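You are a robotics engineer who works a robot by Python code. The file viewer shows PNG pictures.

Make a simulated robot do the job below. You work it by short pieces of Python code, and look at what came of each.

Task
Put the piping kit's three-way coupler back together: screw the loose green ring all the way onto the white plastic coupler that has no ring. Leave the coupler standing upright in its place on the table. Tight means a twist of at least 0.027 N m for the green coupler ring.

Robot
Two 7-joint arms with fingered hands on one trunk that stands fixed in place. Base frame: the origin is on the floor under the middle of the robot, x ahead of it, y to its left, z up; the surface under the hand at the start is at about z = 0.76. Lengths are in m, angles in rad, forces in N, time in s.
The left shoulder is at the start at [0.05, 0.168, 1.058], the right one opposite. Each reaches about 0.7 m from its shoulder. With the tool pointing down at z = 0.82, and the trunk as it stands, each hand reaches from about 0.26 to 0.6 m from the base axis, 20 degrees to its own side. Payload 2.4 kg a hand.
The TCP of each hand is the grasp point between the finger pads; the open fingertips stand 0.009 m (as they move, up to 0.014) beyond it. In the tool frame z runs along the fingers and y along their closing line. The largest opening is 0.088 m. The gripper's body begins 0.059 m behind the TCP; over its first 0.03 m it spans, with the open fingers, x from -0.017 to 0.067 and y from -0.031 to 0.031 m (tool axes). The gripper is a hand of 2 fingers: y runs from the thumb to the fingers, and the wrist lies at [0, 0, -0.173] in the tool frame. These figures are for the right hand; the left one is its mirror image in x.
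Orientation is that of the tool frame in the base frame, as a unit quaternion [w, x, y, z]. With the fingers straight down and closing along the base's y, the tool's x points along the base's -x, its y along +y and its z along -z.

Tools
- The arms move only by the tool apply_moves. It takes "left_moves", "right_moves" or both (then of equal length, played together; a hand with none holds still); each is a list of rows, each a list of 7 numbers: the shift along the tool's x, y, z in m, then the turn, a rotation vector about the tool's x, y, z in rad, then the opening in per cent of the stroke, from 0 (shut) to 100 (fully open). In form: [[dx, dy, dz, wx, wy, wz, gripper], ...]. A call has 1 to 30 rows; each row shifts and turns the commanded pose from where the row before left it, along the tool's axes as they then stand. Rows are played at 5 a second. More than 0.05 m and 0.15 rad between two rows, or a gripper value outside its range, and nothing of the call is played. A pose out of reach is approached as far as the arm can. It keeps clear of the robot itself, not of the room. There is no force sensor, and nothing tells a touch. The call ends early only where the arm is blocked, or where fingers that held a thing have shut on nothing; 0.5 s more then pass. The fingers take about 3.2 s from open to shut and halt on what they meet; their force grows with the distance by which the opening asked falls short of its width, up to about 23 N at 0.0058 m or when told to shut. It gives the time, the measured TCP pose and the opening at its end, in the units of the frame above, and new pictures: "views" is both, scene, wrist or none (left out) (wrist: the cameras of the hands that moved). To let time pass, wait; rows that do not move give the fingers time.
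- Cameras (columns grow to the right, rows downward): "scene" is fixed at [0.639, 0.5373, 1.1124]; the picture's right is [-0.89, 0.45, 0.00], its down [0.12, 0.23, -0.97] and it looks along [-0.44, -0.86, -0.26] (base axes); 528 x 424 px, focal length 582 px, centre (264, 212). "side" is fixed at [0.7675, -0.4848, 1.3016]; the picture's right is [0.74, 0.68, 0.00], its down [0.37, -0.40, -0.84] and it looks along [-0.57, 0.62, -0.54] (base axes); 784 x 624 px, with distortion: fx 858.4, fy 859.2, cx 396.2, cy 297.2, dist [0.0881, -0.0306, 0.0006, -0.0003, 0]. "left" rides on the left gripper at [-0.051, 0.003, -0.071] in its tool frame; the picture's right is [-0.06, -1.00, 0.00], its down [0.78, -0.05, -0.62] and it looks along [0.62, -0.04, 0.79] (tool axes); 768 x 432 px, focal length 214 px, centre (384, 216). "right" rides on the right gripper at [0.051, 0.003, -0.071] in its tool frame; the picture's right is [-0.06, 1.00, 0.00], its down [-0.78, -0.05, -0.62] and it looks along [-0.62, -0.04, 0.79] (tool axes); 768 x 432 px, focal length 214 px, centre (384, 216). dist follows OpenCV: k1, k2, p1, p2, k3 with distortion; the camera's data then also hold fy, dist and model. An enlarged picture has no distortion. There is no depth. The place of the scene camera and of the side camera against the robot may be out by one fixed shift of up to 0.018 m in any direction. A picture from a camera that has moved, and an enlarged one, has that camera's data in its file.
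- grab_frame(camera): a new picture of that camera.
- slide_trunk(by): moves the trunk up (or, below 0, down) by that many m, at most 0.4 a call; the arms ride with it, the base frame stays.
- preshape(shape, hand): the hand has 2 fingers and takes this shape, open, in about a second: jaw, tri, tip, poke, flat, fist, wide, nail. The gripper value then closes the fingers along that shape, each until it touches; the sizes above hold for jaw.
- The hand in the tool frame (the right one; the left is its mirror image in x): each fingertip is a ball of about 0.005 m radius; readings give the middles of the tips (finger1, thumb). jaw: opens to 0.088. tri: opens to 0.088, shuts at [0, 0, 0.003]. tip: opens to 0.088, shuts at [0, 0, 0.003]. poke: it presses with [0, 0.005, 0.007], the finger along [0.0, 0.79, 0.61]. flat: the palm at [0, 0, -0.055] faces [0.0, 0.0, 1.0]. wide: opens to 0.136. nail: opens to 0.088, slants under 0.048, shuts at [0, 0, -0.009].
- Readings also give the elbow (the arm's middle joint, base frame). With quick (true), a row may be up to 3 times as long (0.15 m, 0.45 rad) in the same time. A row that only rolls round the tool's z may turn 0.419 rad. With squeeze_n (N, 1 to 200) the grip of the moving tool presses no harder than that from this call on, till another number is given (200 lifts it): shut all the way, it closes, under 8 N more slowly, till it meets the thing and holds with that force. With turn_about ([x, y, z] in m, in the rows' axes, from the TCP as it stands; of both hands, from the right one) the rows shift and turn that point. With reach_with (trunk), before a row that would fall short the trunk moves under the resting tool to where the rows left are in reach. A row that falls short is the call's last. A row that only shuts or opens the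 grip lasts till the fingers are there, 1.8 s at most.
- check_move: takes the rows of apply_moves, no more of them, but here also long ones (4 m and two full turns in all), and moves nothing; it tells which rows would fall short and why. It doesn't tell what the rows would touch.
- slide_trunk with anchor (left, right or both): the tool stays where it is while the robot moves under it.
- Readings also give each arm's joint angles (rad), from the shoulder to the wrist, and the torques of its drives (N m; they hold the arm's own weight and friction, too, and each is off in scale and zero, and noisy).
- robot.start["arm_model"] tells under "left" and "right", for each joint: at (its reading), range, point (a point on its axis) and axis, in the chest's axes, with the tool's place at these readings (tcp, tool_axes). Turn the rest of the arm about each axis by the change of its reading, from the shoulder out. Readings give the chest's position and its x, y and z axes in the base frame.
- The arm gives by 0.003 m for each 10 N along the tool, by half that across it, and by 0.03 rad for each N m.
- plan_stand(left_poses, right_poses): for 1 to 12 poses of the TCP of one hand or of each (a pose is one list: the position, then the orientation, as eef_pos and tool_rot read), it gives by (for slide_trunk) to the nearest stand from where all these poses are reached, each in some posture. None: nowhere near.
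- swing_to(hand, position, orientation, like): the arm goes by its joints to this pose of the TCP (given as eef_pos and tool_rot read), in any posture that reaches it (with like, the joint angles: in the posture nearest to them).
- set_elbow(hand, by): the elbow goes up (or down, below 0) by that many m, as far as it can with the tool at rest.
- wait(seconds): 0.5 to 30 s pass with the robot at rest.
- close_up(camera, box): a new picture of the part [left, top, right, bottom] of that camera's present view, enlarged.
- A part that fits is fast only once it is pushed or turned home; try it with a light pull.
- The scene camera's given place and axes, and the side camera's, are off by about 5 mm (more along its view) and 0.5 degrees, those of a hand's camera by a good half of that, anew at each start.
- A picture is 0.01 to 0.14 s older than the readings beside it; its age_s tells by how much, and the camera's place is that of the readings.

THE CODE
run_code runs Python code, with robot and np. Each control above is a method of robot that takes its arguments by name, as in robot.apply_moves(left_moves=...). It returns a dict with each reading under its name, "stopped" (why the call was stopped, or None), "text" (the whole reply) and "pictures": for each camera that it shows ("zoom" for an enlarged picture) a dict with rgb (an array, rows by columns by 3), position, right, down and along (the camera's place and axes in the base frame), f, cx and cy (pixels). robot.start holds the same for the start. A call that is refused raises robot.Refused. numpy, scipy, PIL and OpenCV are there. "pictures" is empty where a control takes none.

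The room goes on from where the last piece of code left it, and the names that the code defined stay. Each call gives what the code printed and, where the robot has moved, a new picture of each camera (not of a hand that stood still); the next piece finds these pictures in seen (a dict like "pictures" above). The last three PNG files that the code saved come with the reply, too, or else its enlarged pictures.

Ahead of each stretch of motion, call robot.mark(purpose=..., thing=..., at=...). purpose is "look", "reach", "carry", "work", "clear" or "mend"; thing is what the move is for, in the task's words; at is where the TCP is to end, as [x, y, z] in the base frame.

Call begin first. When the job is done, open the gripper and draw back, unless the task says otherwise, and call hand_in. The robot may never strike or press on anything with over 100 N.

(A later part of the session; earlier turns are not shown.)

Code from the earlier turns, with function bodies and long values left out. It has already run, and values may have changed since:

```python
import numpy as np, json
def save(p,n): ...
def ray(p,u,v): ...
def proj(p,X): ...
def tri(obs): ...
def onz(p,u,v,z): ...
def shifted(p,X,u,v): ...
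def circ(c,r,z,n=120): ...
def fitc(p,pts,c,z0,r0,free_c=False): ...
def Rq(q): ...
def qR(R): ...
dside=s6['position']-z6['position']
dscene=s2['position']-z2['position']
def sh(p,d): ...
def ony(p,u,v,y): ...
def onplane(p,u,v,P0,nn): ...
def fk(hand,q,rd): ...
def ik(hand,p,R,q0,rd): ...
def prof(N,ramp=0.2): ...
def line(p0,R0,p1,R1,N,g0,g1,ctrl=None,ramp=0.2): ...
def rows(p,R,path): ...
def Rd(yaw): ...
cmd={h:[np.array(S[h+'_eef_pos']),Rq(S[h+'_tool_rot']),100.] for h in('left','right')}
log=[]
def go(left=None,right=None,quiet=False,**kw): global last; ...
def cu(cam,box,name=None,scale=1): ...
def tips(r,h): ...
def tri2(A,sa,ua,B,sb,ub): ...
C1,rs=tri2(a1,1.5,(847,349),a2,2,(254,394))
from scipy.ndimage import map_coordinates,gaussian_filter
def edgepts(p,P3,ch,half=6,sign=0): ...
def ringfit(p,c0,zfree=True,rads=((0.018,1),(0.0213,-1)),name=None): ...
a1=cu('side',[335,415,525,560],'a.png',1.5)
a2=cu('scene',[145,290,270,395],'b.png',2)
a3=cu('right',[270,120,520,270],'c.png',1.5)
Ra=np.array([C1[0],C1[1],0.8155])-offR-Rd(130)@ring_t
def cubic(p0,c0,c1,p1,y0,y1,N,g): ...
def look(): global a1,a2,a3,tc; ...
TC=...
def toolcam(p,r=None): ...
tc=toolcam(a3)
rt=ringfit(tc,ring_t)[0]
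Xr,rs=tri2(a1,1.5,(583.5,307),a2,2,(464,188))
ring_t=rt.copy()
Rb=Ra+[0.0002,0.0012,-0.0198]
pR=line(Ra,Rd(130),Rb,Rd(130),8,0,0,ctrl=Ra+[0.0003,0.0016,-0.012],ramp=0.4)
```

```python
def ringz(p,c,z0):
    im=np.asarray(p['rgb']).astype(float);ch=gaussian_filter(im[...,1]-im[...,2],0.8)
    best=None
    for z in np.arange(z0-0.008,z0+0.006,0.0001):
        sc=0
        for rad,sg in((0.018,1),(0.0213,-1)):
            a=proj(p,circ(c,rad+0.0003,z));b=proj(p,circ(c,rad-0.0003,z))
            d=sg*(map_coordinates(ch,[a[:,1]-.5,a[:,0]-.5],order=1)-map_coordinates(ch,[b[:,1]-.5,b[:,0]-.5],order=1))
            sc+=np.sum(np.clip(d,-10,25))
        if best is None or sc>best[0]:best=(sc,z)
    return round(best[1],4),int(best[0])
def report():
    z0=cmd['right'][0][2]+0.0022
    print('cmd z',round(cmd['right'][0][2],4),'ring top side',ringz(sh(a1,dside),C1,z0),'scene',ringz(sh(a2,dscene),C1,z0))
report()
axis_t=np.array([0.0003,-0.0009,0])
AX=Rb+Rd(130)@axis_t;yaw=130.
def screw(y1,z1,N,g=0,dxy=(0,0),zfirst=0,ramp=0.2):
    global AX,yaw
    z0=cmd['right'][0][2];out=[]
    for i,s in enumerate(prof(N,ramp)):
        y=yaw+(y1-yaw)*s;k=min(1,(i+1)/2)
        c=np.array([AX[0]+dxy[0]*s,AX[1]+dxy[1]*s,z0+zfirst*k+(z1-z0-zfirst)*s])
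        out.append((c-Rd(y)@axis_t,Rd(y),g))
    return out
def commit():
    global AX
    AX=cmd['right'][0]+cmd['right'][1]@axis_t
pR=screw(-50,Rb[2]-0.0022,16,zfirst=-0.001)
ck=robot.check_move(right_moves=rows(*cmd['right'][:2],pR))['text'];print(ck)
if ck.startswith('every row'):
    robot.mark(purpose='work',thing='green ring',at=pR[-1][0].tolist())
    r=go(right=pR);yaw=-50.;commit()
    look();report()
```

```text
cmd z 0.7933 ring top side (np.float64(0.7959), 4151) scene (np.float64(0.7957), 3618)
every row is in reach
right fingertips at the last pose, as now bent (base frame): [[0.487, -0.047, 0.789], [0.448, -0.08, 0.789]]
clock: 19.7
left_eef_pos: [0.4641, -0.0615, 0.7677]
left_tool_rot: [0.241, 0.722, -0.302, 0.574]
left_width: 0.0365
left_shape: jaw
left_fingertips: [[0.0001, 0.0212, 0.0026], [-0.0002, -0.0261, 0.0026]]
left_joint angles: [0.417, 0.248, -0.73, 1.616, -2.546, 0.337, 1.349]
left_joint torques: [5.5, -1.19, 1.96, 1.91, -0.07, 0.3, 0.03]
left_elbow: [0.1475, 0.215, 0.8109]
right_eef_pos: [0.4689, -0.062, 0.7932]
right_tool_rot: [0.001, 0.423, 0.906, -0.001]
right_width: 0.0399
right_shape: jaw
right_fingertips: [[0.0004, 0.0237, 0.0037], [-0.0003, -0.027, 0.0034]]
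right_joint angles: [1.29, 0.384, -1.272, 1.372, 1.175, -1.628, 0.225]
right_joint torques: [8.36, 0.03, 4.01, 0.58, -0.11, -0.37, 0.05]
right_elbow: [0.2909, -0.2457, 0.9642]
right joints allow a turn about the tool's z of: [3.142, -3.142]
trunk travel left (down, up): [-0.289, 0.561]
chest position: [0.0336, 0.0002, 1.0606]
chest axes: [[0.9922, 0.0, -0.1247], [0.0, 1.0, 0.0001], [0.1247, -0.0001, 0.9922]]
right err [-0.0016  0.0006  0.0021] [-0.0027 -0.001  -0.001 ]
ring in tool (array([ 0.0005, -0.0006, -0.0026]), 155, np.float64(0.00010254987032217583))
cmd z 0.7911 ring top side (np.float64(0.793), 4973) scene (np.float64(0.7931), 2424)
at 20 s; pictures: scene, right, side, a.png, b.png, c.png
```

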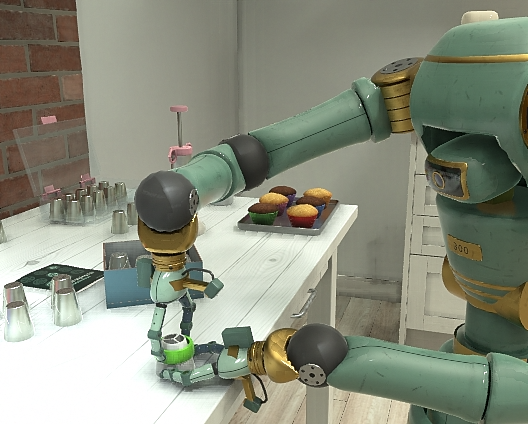

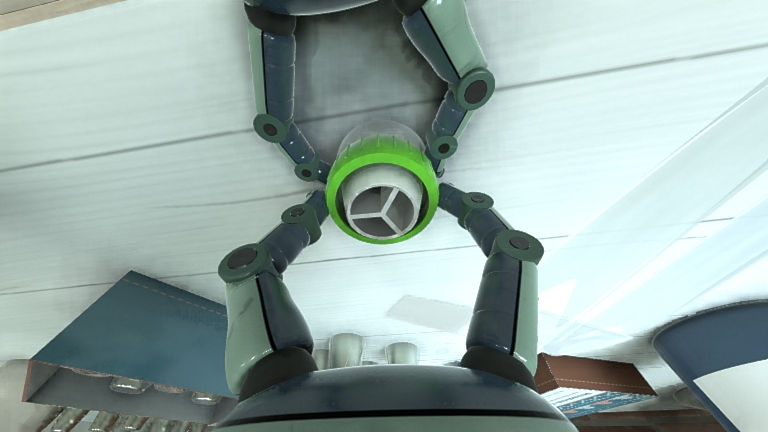

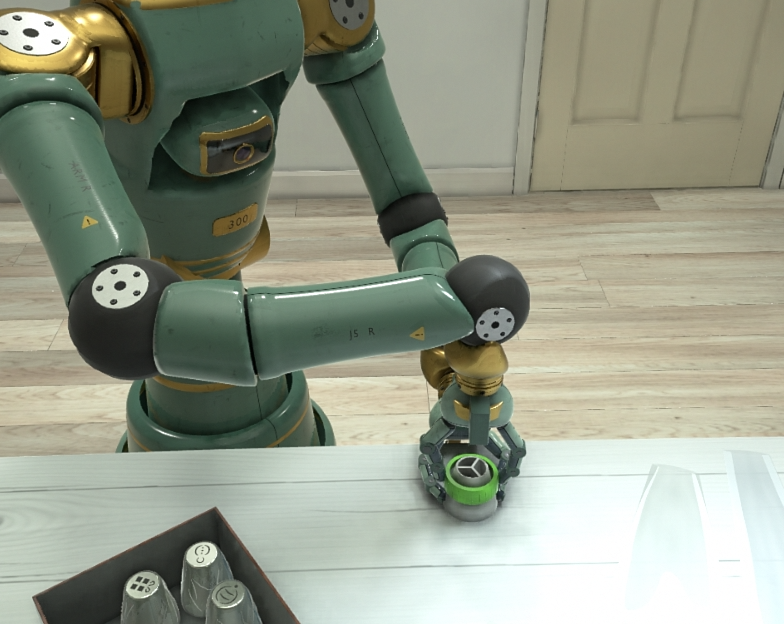

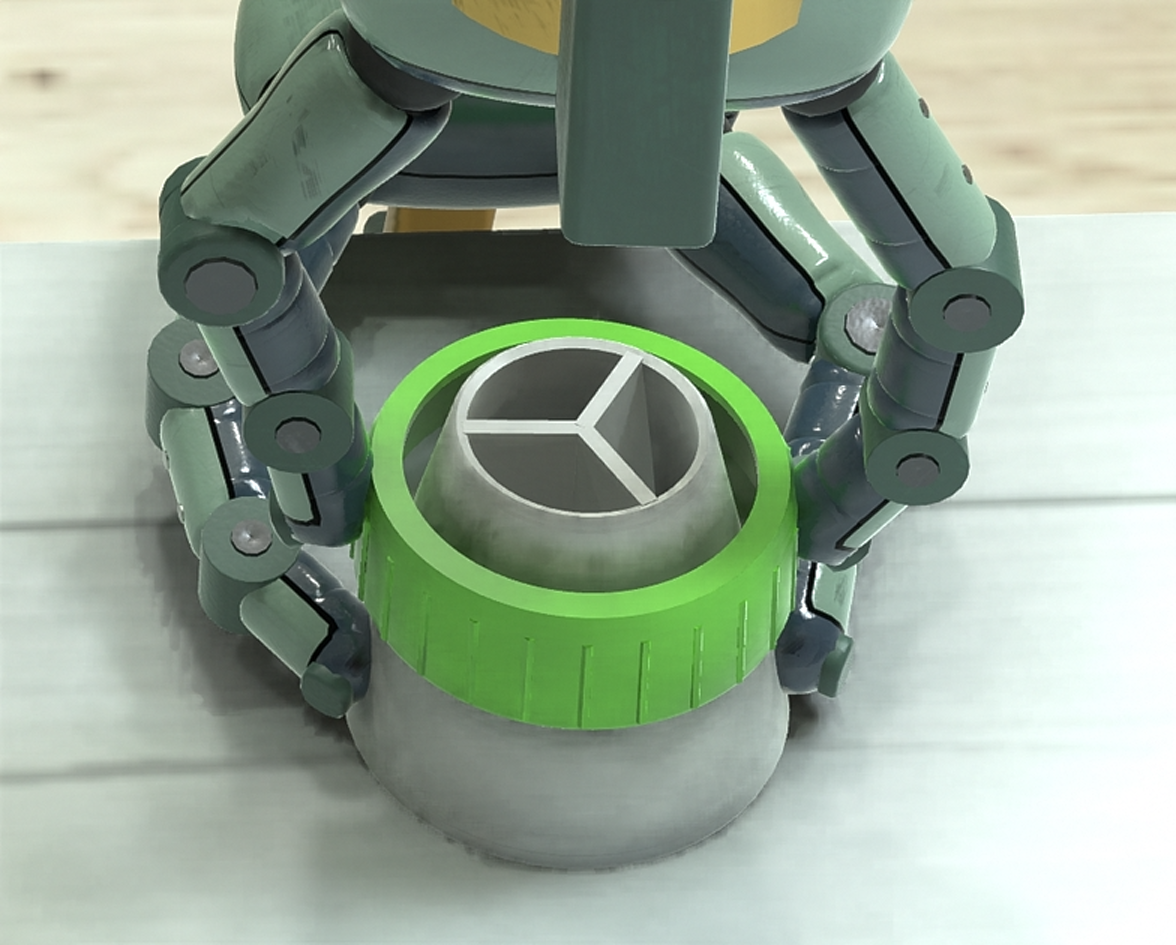

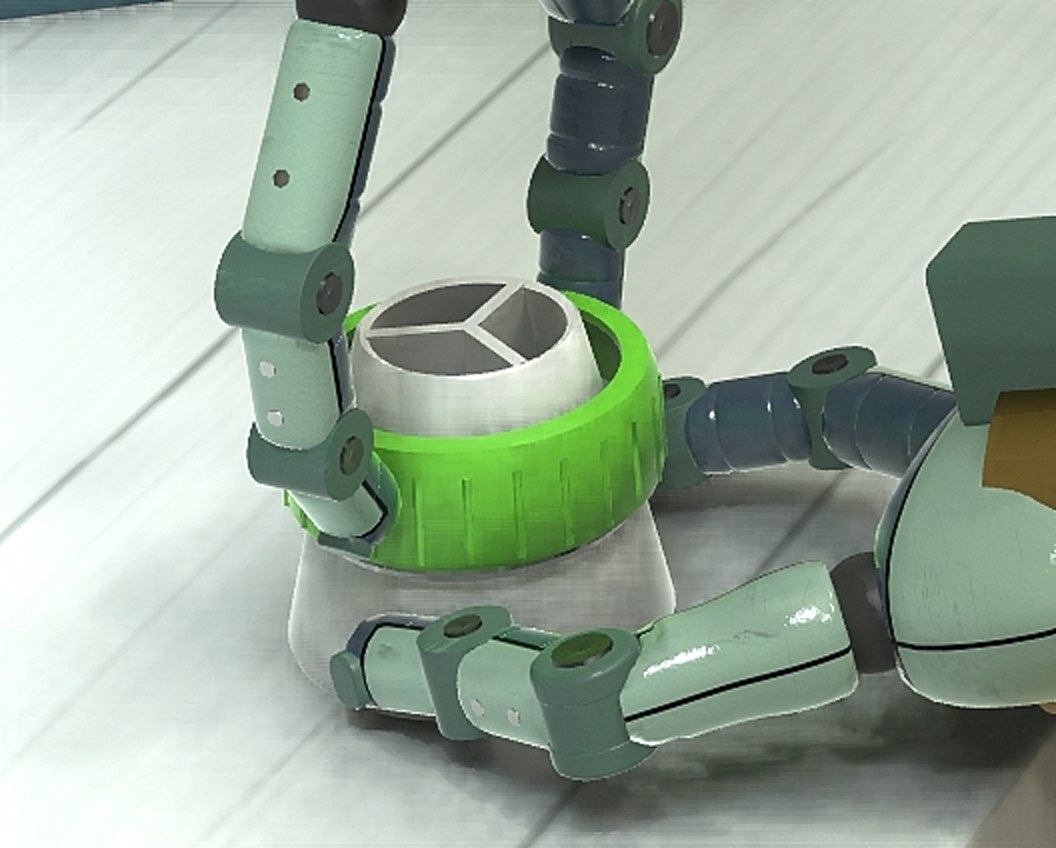

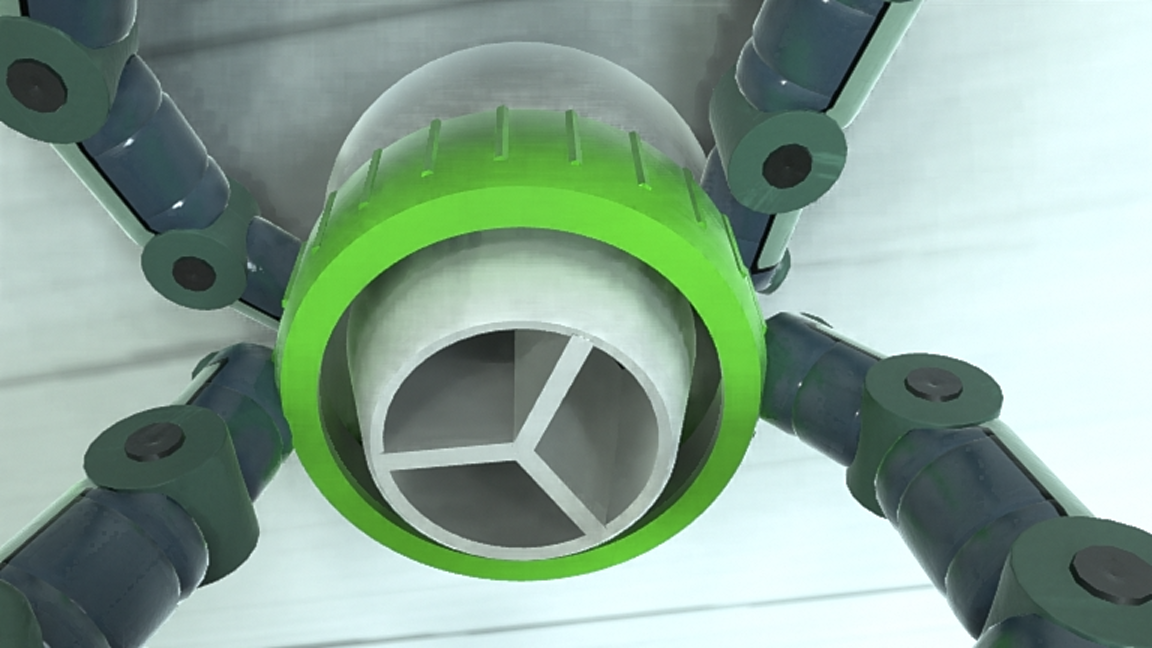

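```python
def ribs(p,c):
    im=np.asarray(p['rgb']).astype(float)[...,1]
    t=np.radians(np.arange(-50,50,0.1));v=0
    for dz in np.linspace(0.0055,0.012,10):
        P=np.stack([c[0]+0.0229*np.cos(t),c[1]+0.0229*np.sin(t),np.full(len(t),c[2]+dz)],-1);uv=proj(p,P)
        v=v+map_coordinates(im,[uv[:,1]-.5,uv[:,0]-.5],order=1)
    from scipy.ndimage import median_filter,gaussian_filter1d
    from scipy.signal import find_peaks
    d=gaussian_filter1d(np.abs(v-median_filter(v,81)),8);i,_=find_peaks(d,distance=80)
    return np.degrees(t[i]).round(1)
print('ribs before',ribs(tc,ringfit(tc,ring_t)[0]))
pR=screw(-200,cmd['right'][0][2]-0.0017,13)
ck=robot.check_move(right_moves=rows(*cmd['right'][:2],pR))['text'];print(ck)
if ck.startswith('every row'):
    robot.mark(purpose='work',thing='green ring',at=pR[-1][0].tolist())
    r=go(right=pR);yaw=-200.;commit()
    look();report();print('ribs',ribs(tc,ringfit(tc,ring_t)[0]))
```

```text
ribs before [-43.7 -29.6 -15.5   0.4  13.9  28.2  42.4]
every row is in reach
right fingertips at the last pose, as now bent (base frame): [[0.459, -0.086, 0.787], [0.477, -0.038, 0.787]]
clock: 22.6
left_eef_pos: [0.4642, -0.0611, 0.7677]
left_tool_rot: [0.24, 0.723, -0.302, 0.574]
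left_width: 0.0368
left_shape: jaw
left_fingertips: [[0.0001, 0.0212, 0.0026], [-0.0007, -0.0269, 0.0028]]
left_joint angles: [0.417, 0.248, -0.726, 1.62, -2.548, 0.34, 1.351]
left_joint torques: [5.83, -1.13, 1.01, 2.3, 0.04, 0.28, 0.04]
left_elbow: [0.1451, 0.2152, 0.807]
right_eef_pos: [0.4668, -0.0624, 0.7901]
right_tool_rot: [0.002, 0.984, -0.177, -0.001]
right_width: 0.0399
right_shape: jaw
right_fingertips: [[-0.0004, 0.0245, 0.0034], [-0.0003, -0.027, 0.0034]]
right_joint angles: [1.11, 0.304, -0.965, 1.374, 0.927, -1.806, 2.745]
right_joint torques: [8.28, -0.56, 3.59, 1.77, -0.04, 0.26, 0.08]
right_elbow: [0.2801, -0.2295, 0.9231]
right joints allow a turn about the tool's z of: [0.524, -5.76]
trunk travel left (down, up): [-0.289, 0.561]
chest position: [0.0342, 0.0004, 1.0592]
chest axes: [[0.9921, 0.0, -0.1252], [0.0, 1.0, 0.0001], [0.1252, -0.0001, 0.9921]]
right err [-0.0022  0.0013  0.0007] [-0.0036  0.0027 -0.0069]
ring in tool (array([ 0.0004, -0.0014, -0.0029]), 144, np.float64(6.100313997938443e-05))
cmd z 0.7894 ring top side (np.float64(0.7921), 2434) scene (np.float64(0.791), 3143)
ribs [-42.3 -28.7 -14.1   0.1  13.9  28.2  42.5]
at 23 s; pictures: scene, right, side, a.png, b.png, c.png
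```

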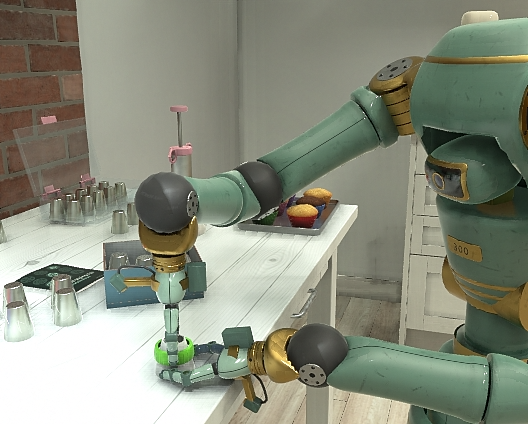

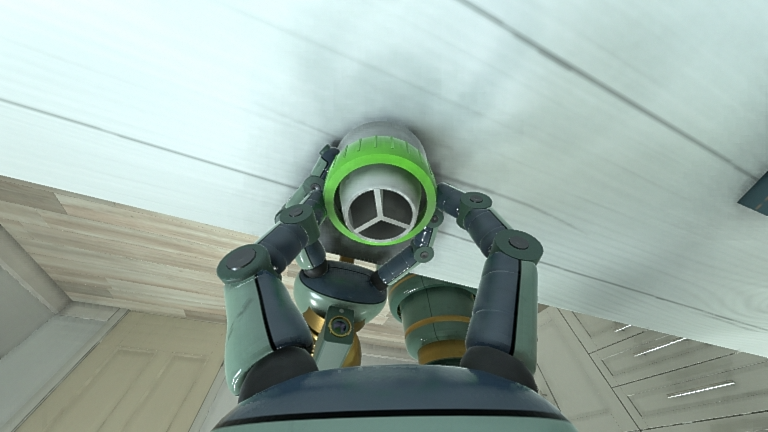

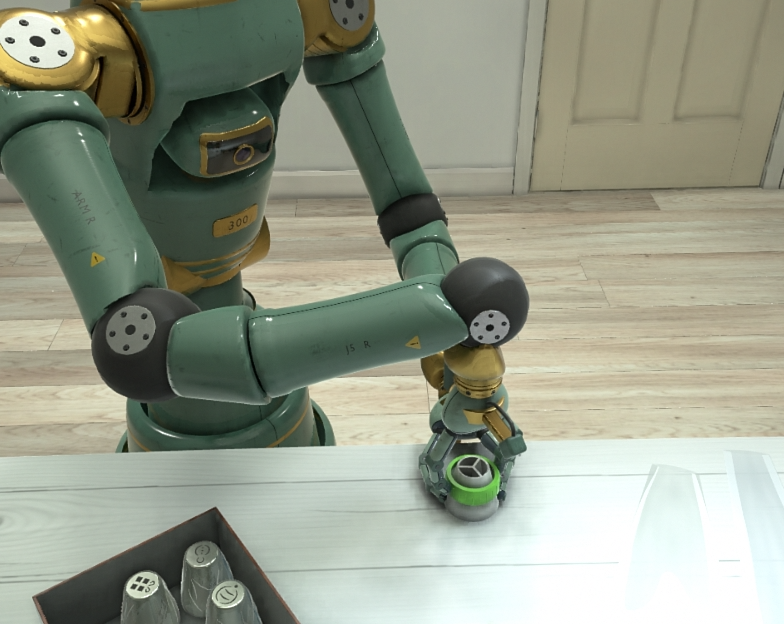

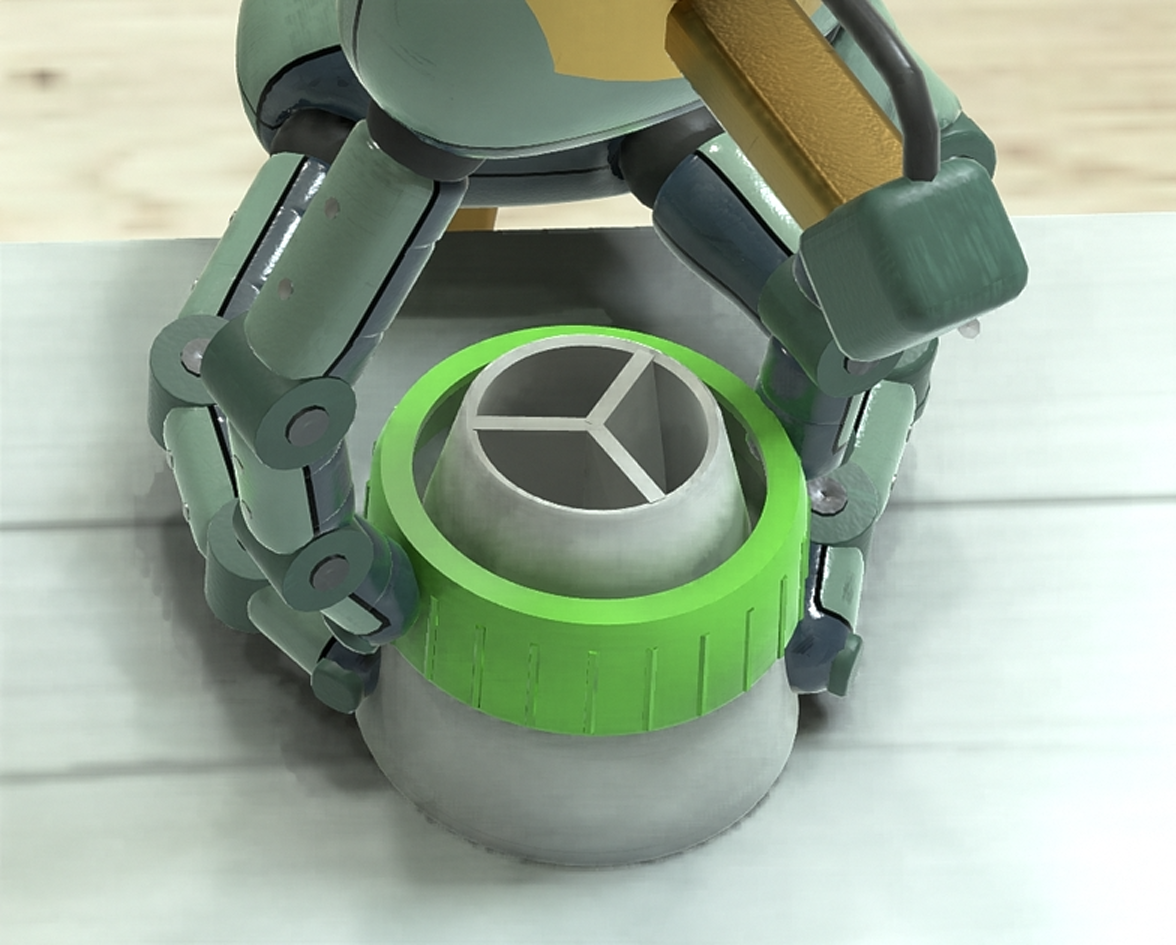

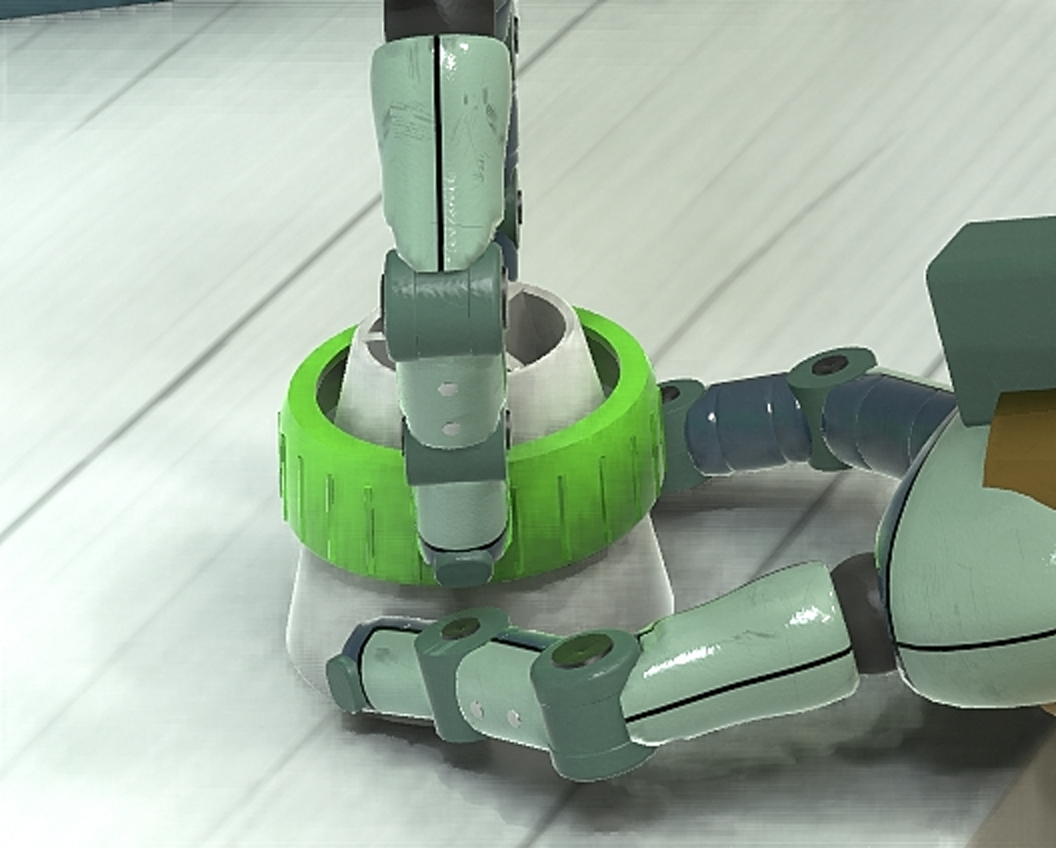

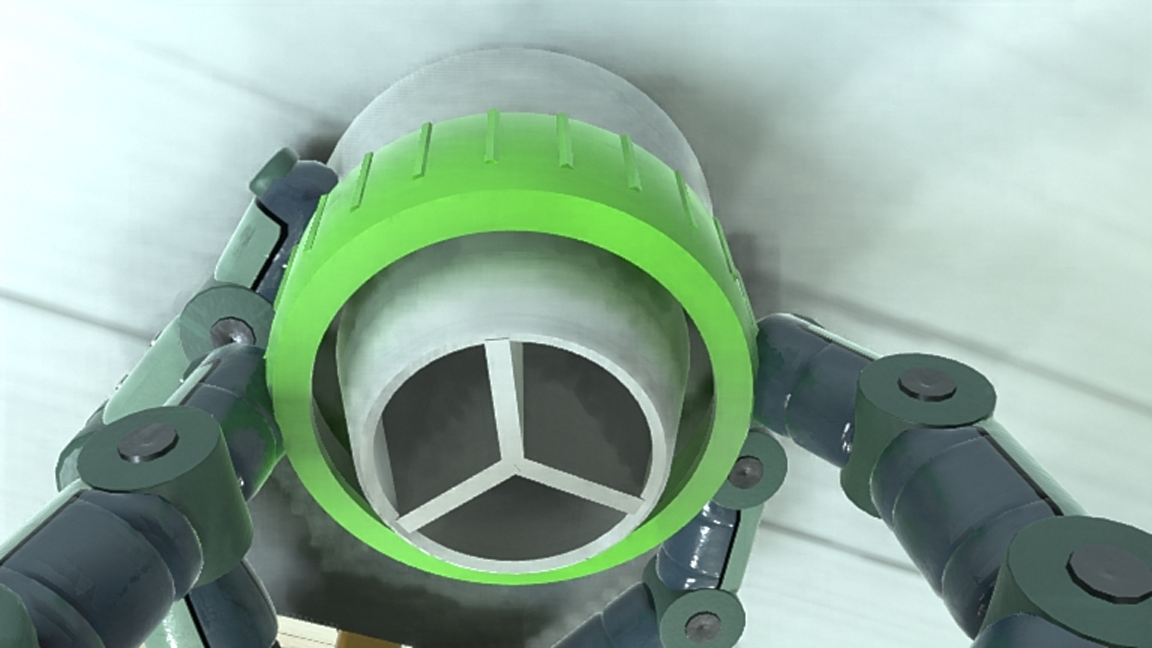

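```python
p0,R0,_=cmd['right']
pR=[(p0,R0,62)]+screw(120,p0[2]+0.001,19,g=62,zfirst=0.001,ramp=0.15)
ck=robot.check_move(right_moves=rows(*cmd['right'][:2],pR))['text'];print(ck)
if ck.startswith('every row'):
    robot.mark(purpose='reach',thing='green ring',at=pR[-1][0].tolist())
    r=go(right=pR);yaw=120.;commit()
    look();report();print('ribs',ribs(tc,ringfit(tc,ring_t)[0]))
```

```text
every row is in reach
right fingertips at the last pose, as now bent (base frame): [[0.446, -0.075, 0.788], [0.491, -0.05, 0.788]]
clock: 27.6
left_eef_pos: [0.4641, -0.0612, 0.7677]
left_tool_rot: [0.24, 0.723, -0.302, 0.574]
left_width: 0.0369
left_shape: jaw
left_fingertips: [[0.0001, 0.0212, 0.0026], [-0.0007, -0.0269, 0.0028]]
left_joint angles: [0.415, 0.248, -0.73, 1.616, -2.546, 0.335, 1.349]
left_joint torques: [6.0, -1.33, 1.12, 2.13, 0.05, 0.3, 0.04]
left_elbow: [0.1467, 0.2142, 0.81]
right_eef_pos: [0.4668, -0.0623, 0.7904]
right_tool_rot: [0.002, 0.866, -0.501, 0.001]
right_width: 0.0539
right_shape: jaw
right_fingertips: [[-0.0002, 0.0327, 0.0032], [0.0009, -0.0328, 0.0033]]
right_joint angles: [1.433, 0.412, -1.508, 1.377, 1.34, -1.485, -2.697]
right_joint torques: [9.17, -0.13, 4.02, 0.41, 0.08, 0.0, 0.03]
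right_elbow: [0.3007, -0.2532, 0.9917]
right joints allow a turn about the tool's z of: [6.109, -0.175]
trunk travel left (down, up): [-0.289, 0.561]
chest position: [0.0348, -0.0004, 1.0611]
chest axes: [[0.9922, 0.0, -0.1246], [0.0, 1.0, 0.0001], [0.1246, -0.0001, 0.9922]]
right err [-0.0019  0.0008  0.    ] [-0.0045  0.0003 -0.0018]
ring in tool (array([-0.0004, -0.001 , -0.0027]), 135, np.float64(4.0861347585803565e-05))
cmd z 0.7904 ring top side (np.float64(0.792), 1877) scene (np.float64(0.7911), 2979)
ribs [-37.9 -23.6  -9.2   5.6  19.8  33.3  47.3]
at 28 s; pictures: scene, right, side, a.png, b.png, c.png
```

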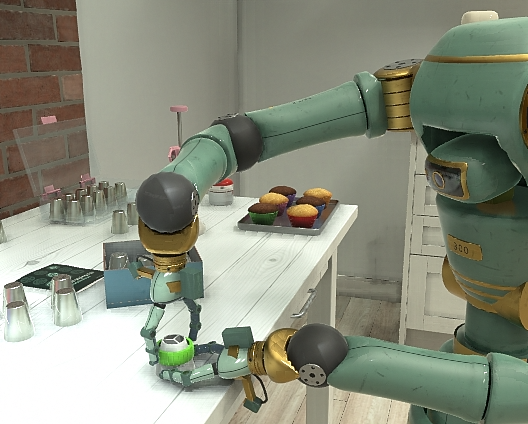

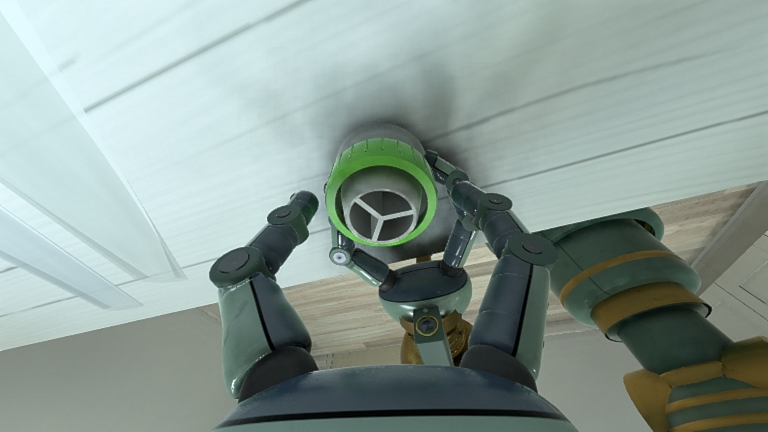

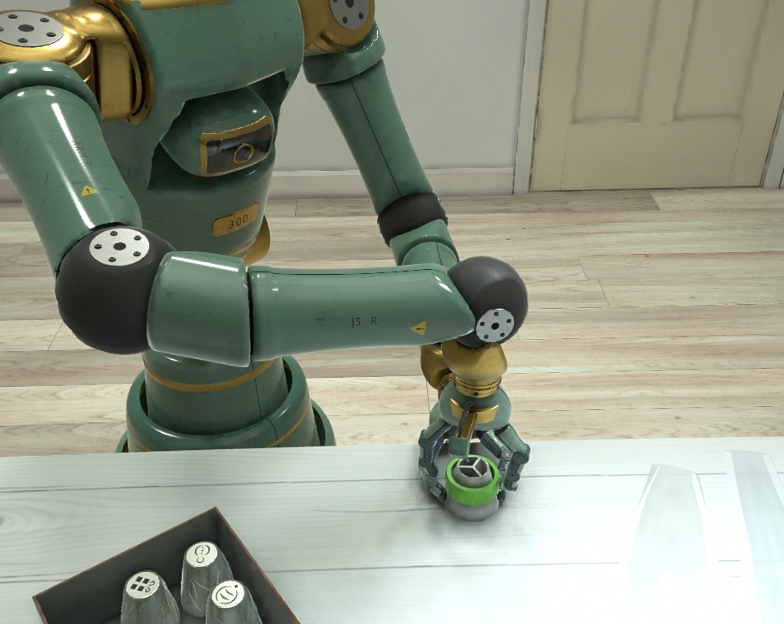

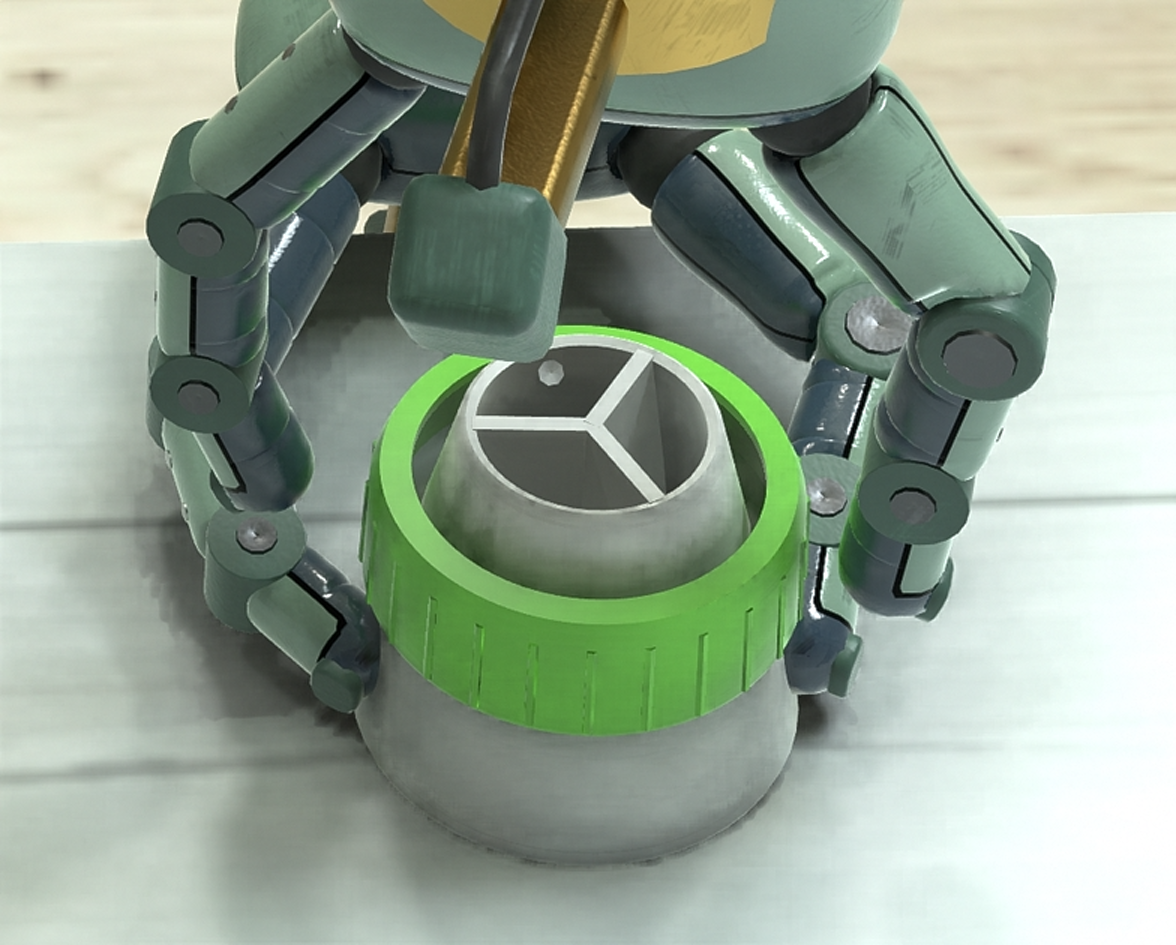

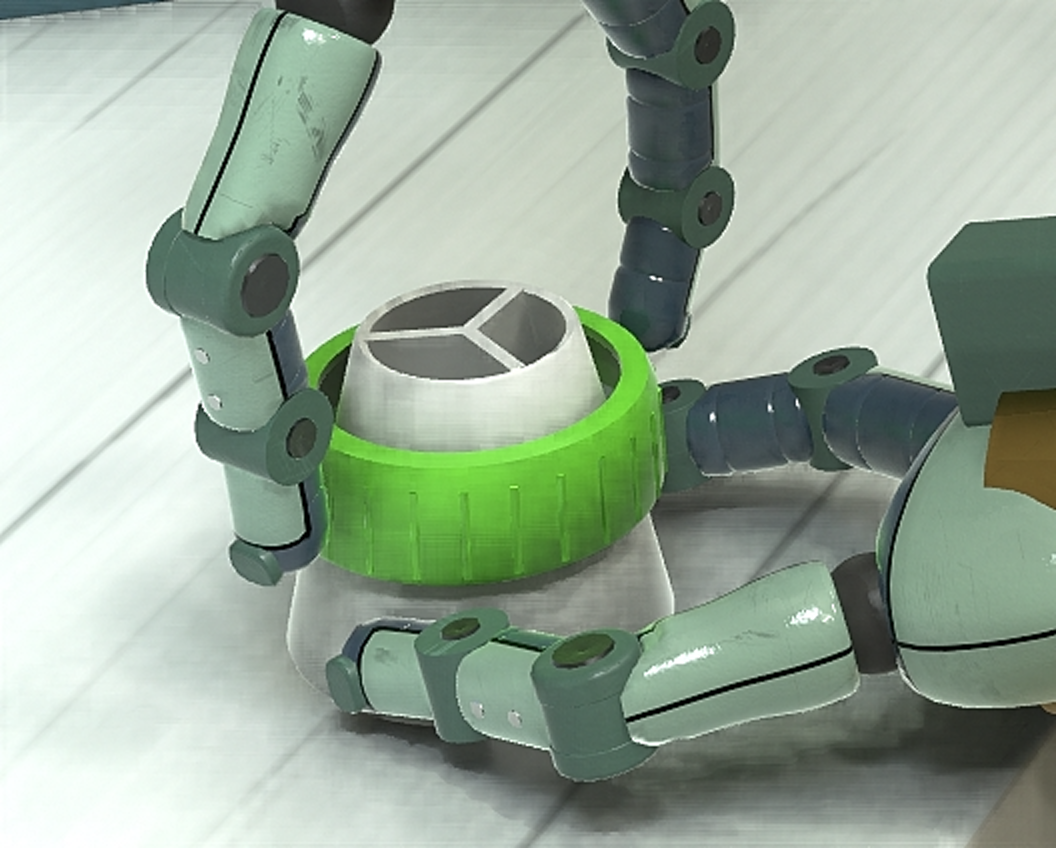

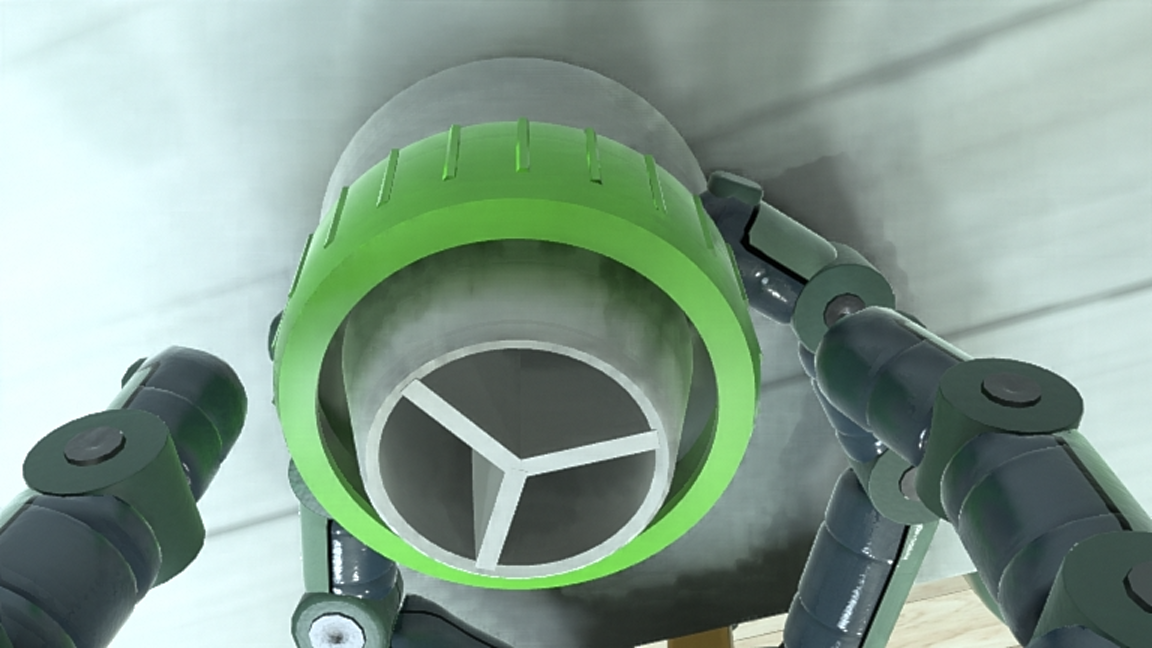

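```python
g=robot.grab_frame(camera='scene');print({k:v for k,v in g.items() if k!='pictures'})
C2,rs=tri2(a1,1.5,(591,423),a2,2,(467,331));print(C2,rs);C1=C2;report()
print([(l['clock'],l['right_joint torques'][6]) for l in log])
```

```text
{'stopped': None, 'text': 'taken', 'taken': ''}
[ 0.4676 -0.062   0.7981] 0.0
cmd z 0.7904 ring top side (np.float64(0.7918), 4278) scene (np.float64(0.7916), 3012)
[(5.7, 0.1), (7.6, 0.04), (9.5, 0.07), (10.8, 0.02), (14.5, 0.11), (16.2, 0.04), (19.7, 0.05), (22.6, 0.08), (27.6, 0.03)]
at 28 s; pictures: none, as the robot has not moved
```

```python
p0,R0,_=cmd['right']
AX=AX+R0@[-0.0006,0,0]
pc=p0+R0@[-0.0006,0,0]
pR=[(pc,R0,56),(pc,R0,0)]+screw(-50,p0[2]-0.0015,15)
ck=robot.check_move(right_moves=rows(*cmd['right'][:2],pR))['text'];print(ck)
rw=rows(*cmd['right'][:2],pR);print(rw[1])
_rows=rows
def rows(p,R,path): return [[0.0 if abs(x)<1e-9 else x for x in row] for row in _rows(p,R,path)]
if ck.startswith('every row'):
    robot.mark(purpose='work',thing='green ring',at=pR[-1][0].tolist())
    r=go(right=pR,squeeze_n=3);yaw=-50.;commit()
    look();report();print('ribs',ribs(tc,ringfit(tc,ring_t)[0]))
```

```text
every row is in reach
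right fingertips at the last pose, as now bent (base frame): [[0.494, -0.041, 0.786], [0.443, -0.083, 0.787]]
[0.0, 0.0, 0.0, 0.0, 0.0, 0.0, 0.0]
clock: 31.9
left_eef_pos: [0.4642, -0.0615, 0.7677]
left_tool_rot: [0.24, 0.722, -0.302, 0.574]
left_width: 0.0368
left_shape: jaw
left_fingertips: [[0.0001, 0.0212, 0.0026], [-0.0005, -0.0259, 0.0034]]
left_joint angles: [0.417, 0.248, -0.73, 1.616, -2.548, 0.337, 1.349]
left_joint torques: [5.69, -0.49, 2.02, 2.07, -0.08, 0.33, 0.07]
left_elbow: [0.1486, 0.2162, 0.8064]
right_eef_pos: [0.4695, -0.0626, 0.7911]
right_tool_rot: [0.0, 0.425, 0.905, -0.001]
right_width: 0.0413
right_shape: jaw
right_fingertips: [[0.0011, 0.0245, 0.0038], [0.0001, -0.0266, 0.0031]]
right_joint angles: [1.293, 0.384, -1.281, 1.367, 1.178, -1.618, 0.225]
right_joint torques: [9.42, 0.32, 4.01, 0.59, -0.11, -0.25, 0.02]
right_elbow: [0.291, -0.2451, 0.9641]
right joints allow a turn about the tool's z of: [3.142, -3.142]
trunk travel left (down, up): [-0.289, 0.561]
chest position: [0.0349, -0.0004, 1.0609]
chest axes: [[0.9922, 0.0, -0.1247], [0.0, 1.0, 0.0001], [0.1247, -0.0001, 0.9922]]
right err [-0.0007 -0.0005  0.0022] [-0.0018  0.0008 -0.0054]
ring in tool (array([ 0.    , -0.0003, -0.0018]), 130, np.float64(6.25342179646389e-05))
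cmd z 0.7889 ring top side (np.float64(0.7895), 3433) scene (np.float64(0.7907), 2276)
ribs [-46.5 -37.7 -23.4  -9.6   6.1  20.2  34.3  45.7]
at 32 s; pictures: scene, right, side, a.png, b.png, c.png
```

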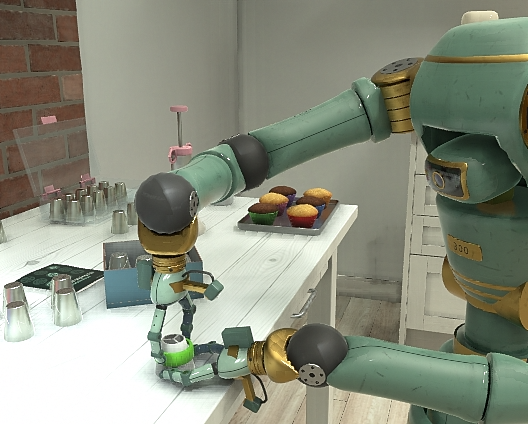

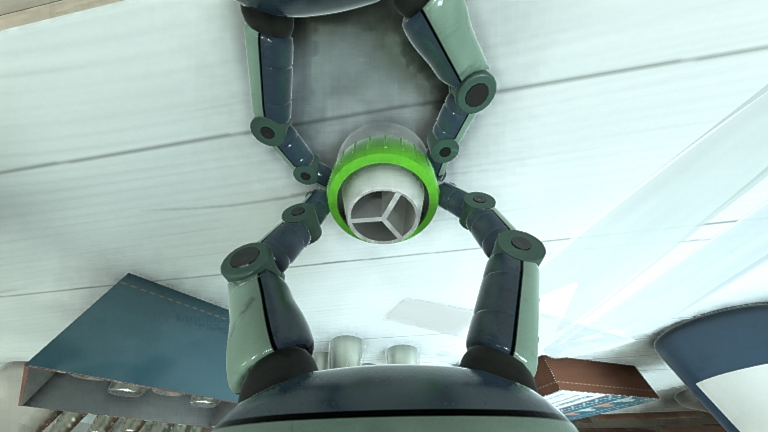

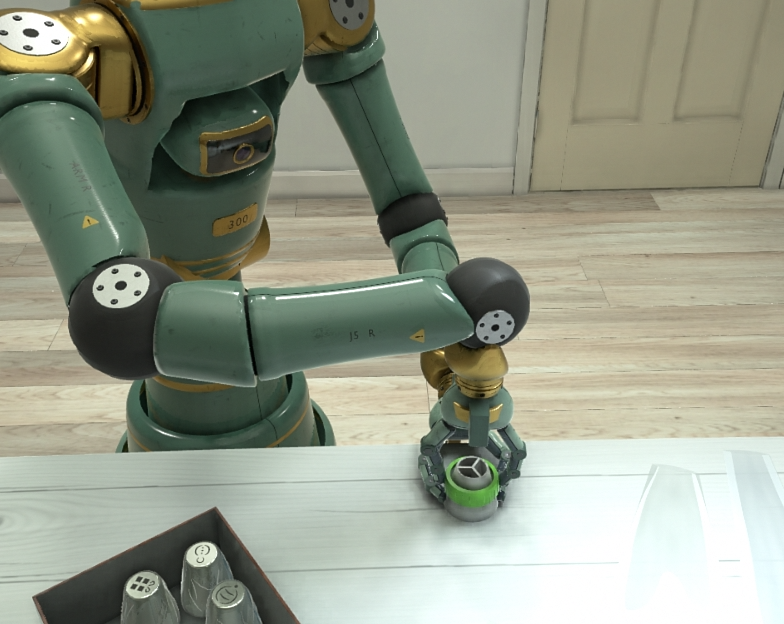

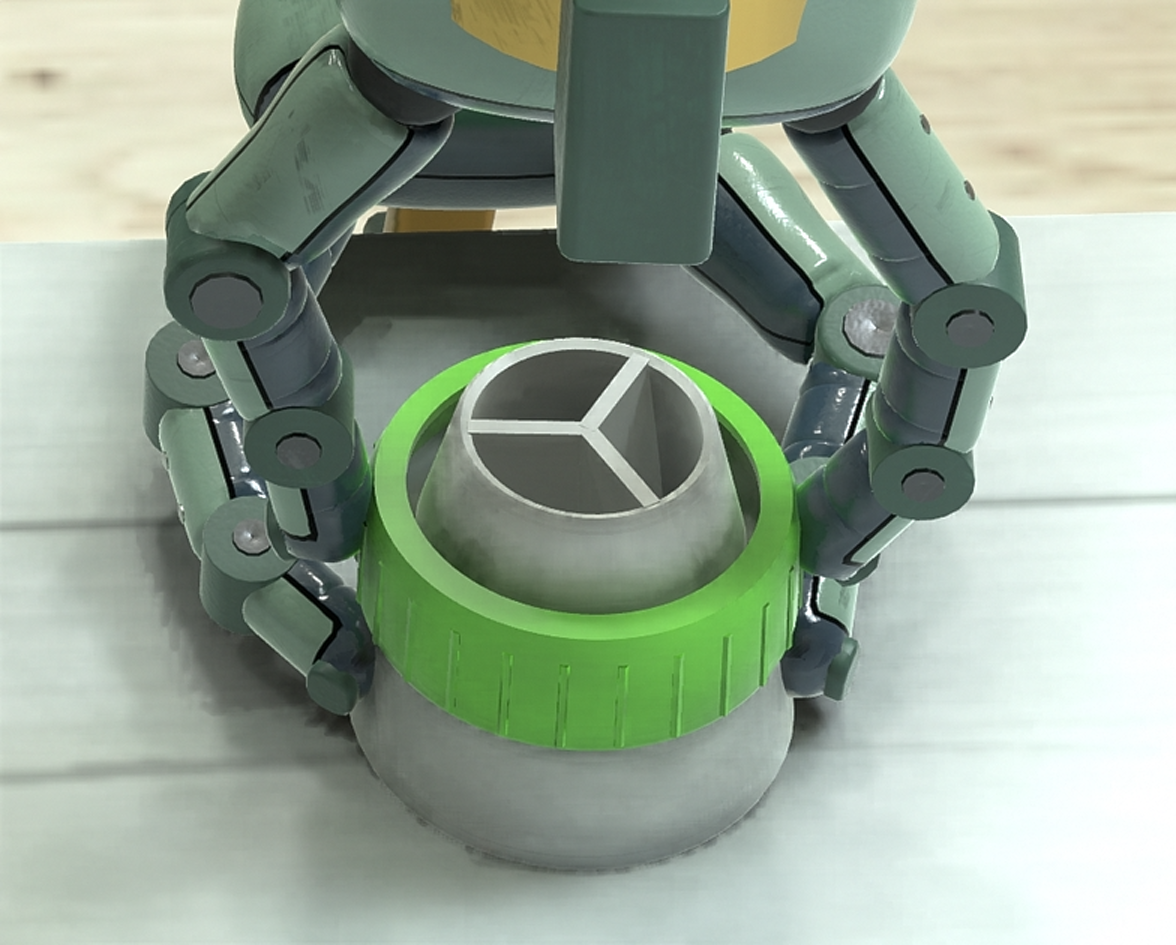

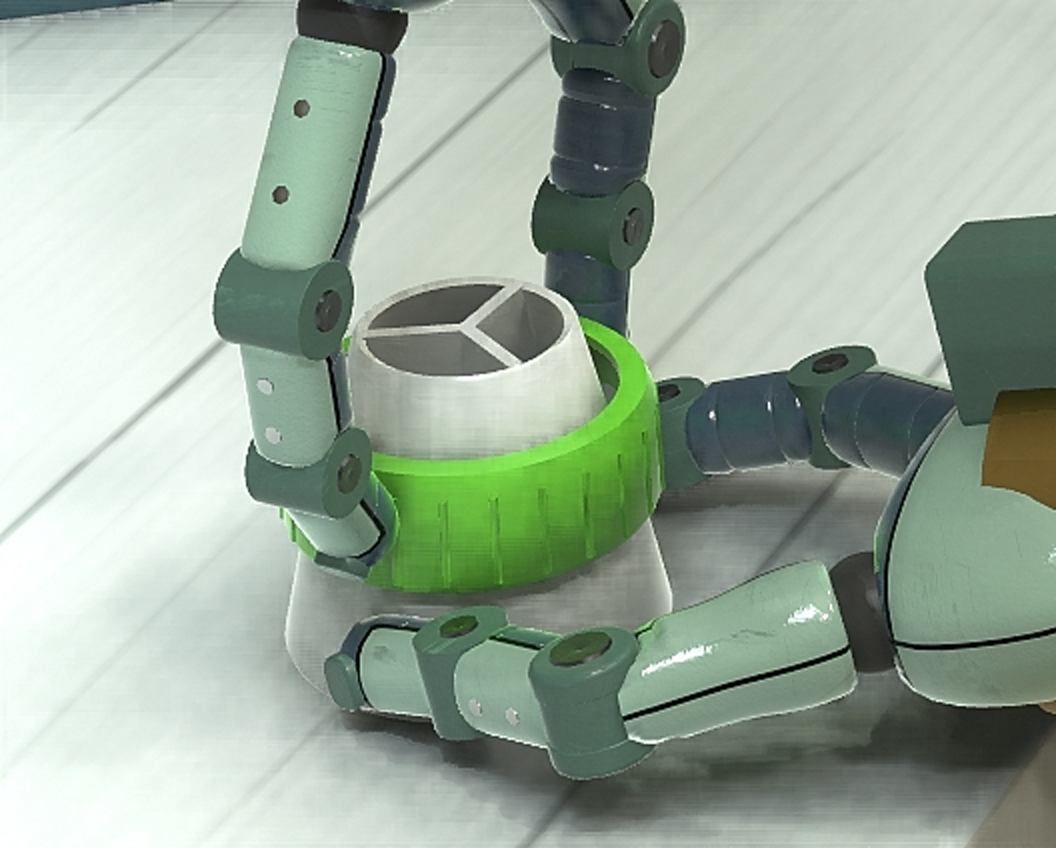

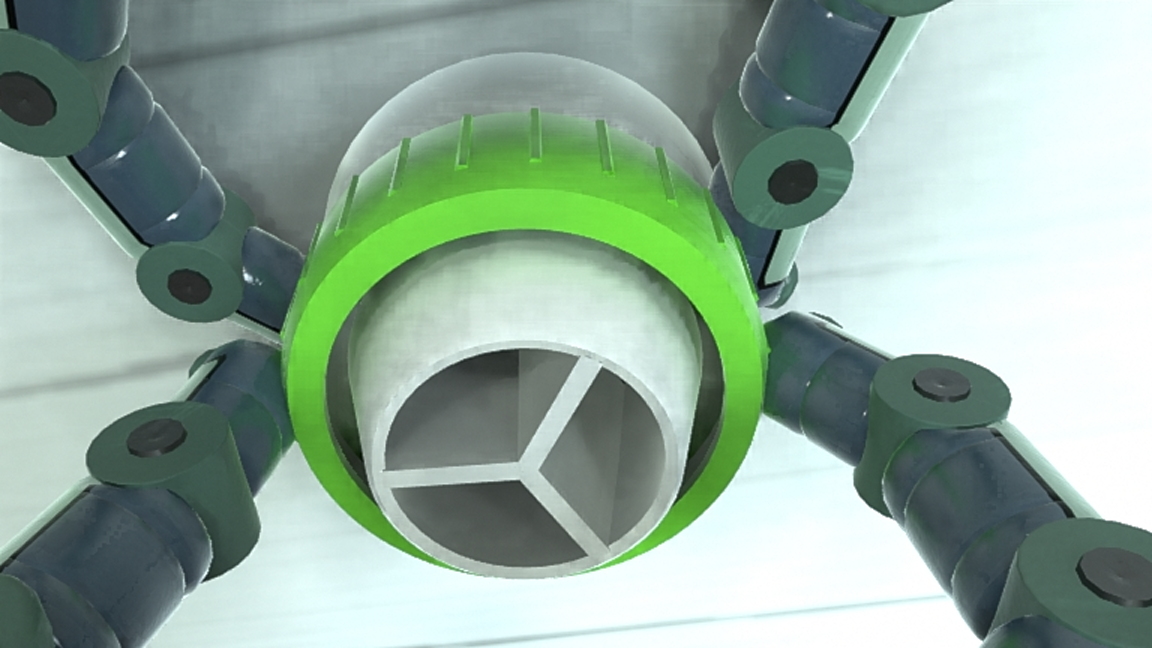

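```python
pR=screw(-200,cmd['right'][0][2]-0.0013,15)
ck=robot.check_move(right_moves=rows(*cmd['right'][:2],pR))['text'];print(ck)
if ck.startswith('every row'):
    robot.mark(purpose='work',thing='green ring',at=pR[-1][0].tolist())
    r=go(right=pR);yaw=-200.;commit()
    look();report();print('ribs',ribs(tc,ringfit(tc,ring_t)[0]))
```

```text
every row is in reach
right fingertips at the last pose, as now bent (base frame): [[0.458, -0.087, 0.785], [0.476, -0.038, 0.786]]
clock: 35.3
left_eef_pos: [0.4637, -0.0615, 0.768]
left_tool_rot: [0.239, 0.723, -0.301, 0.574]
left_width: 0.0365
left_shape: jaw
left_fingertips: [[0.0001, 0.0212, 0.0026], [-0.0005, -0.0259, 0.0034]]
left_joint angles: [0.408, 0.241, -0.717, 1.625, -2.562, 0.347, 1.353]
left_joint torques: [6.19, -1.67, 1.72, 2.76, 0.04, 0.07, 0.06]
left_elbow: [0.1466, 0.2155, 0.8064]
right_eef_pos: [0.4682, -0.0629, 0.7889]
right_tool_rot: [0.003, 0.984, -0.175, 0.0]
right_width: 0.041
right_shape: jaw
right_fingertips: [[-0.0003, 0.0251, 0.0029], [0.0001, -0.0266, 0.0031]]
right_joint angles: [1.11, 0.307, -0.976, 1.375, 0.93, -1.798, 2.747]
right_joint torques: [9.03, -0.49, 3.5, 1.58, 0.22, 0.11, 0.09]
right_elbow: [0.2833, -0.2263, 0.924]
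right joints allow a turn about the tool's z of: [0.524, -5.76]
trunk travel left (down, up): [-0.289, 0.561]
chest position: [0.0346, 0.0012, 1.0597]
chest axes: [[0.9921, 0.0, -0.1252], [0.0, 1.0, 0.0001], [0.1252, -0.0001, 0.9921]]
right err [-0.0005  0.0003  0.0013] [-0.0059  0.001  -0.0029]
ring in tool (array([ 0.0005, -0.0005, -0.0027]), 112, np.float64(5.848415521745448e-05))
cmd z 0.7876 ring top side (np.float64(0.7894), 2262) scene (np.float64(0.7904), 2993)
ribs [-39.7 -25.5 -11.2   2.8  17.   31.2  45.4]
at 35 s; pictures: scene, right, side, a.png, b.png, c.png
```

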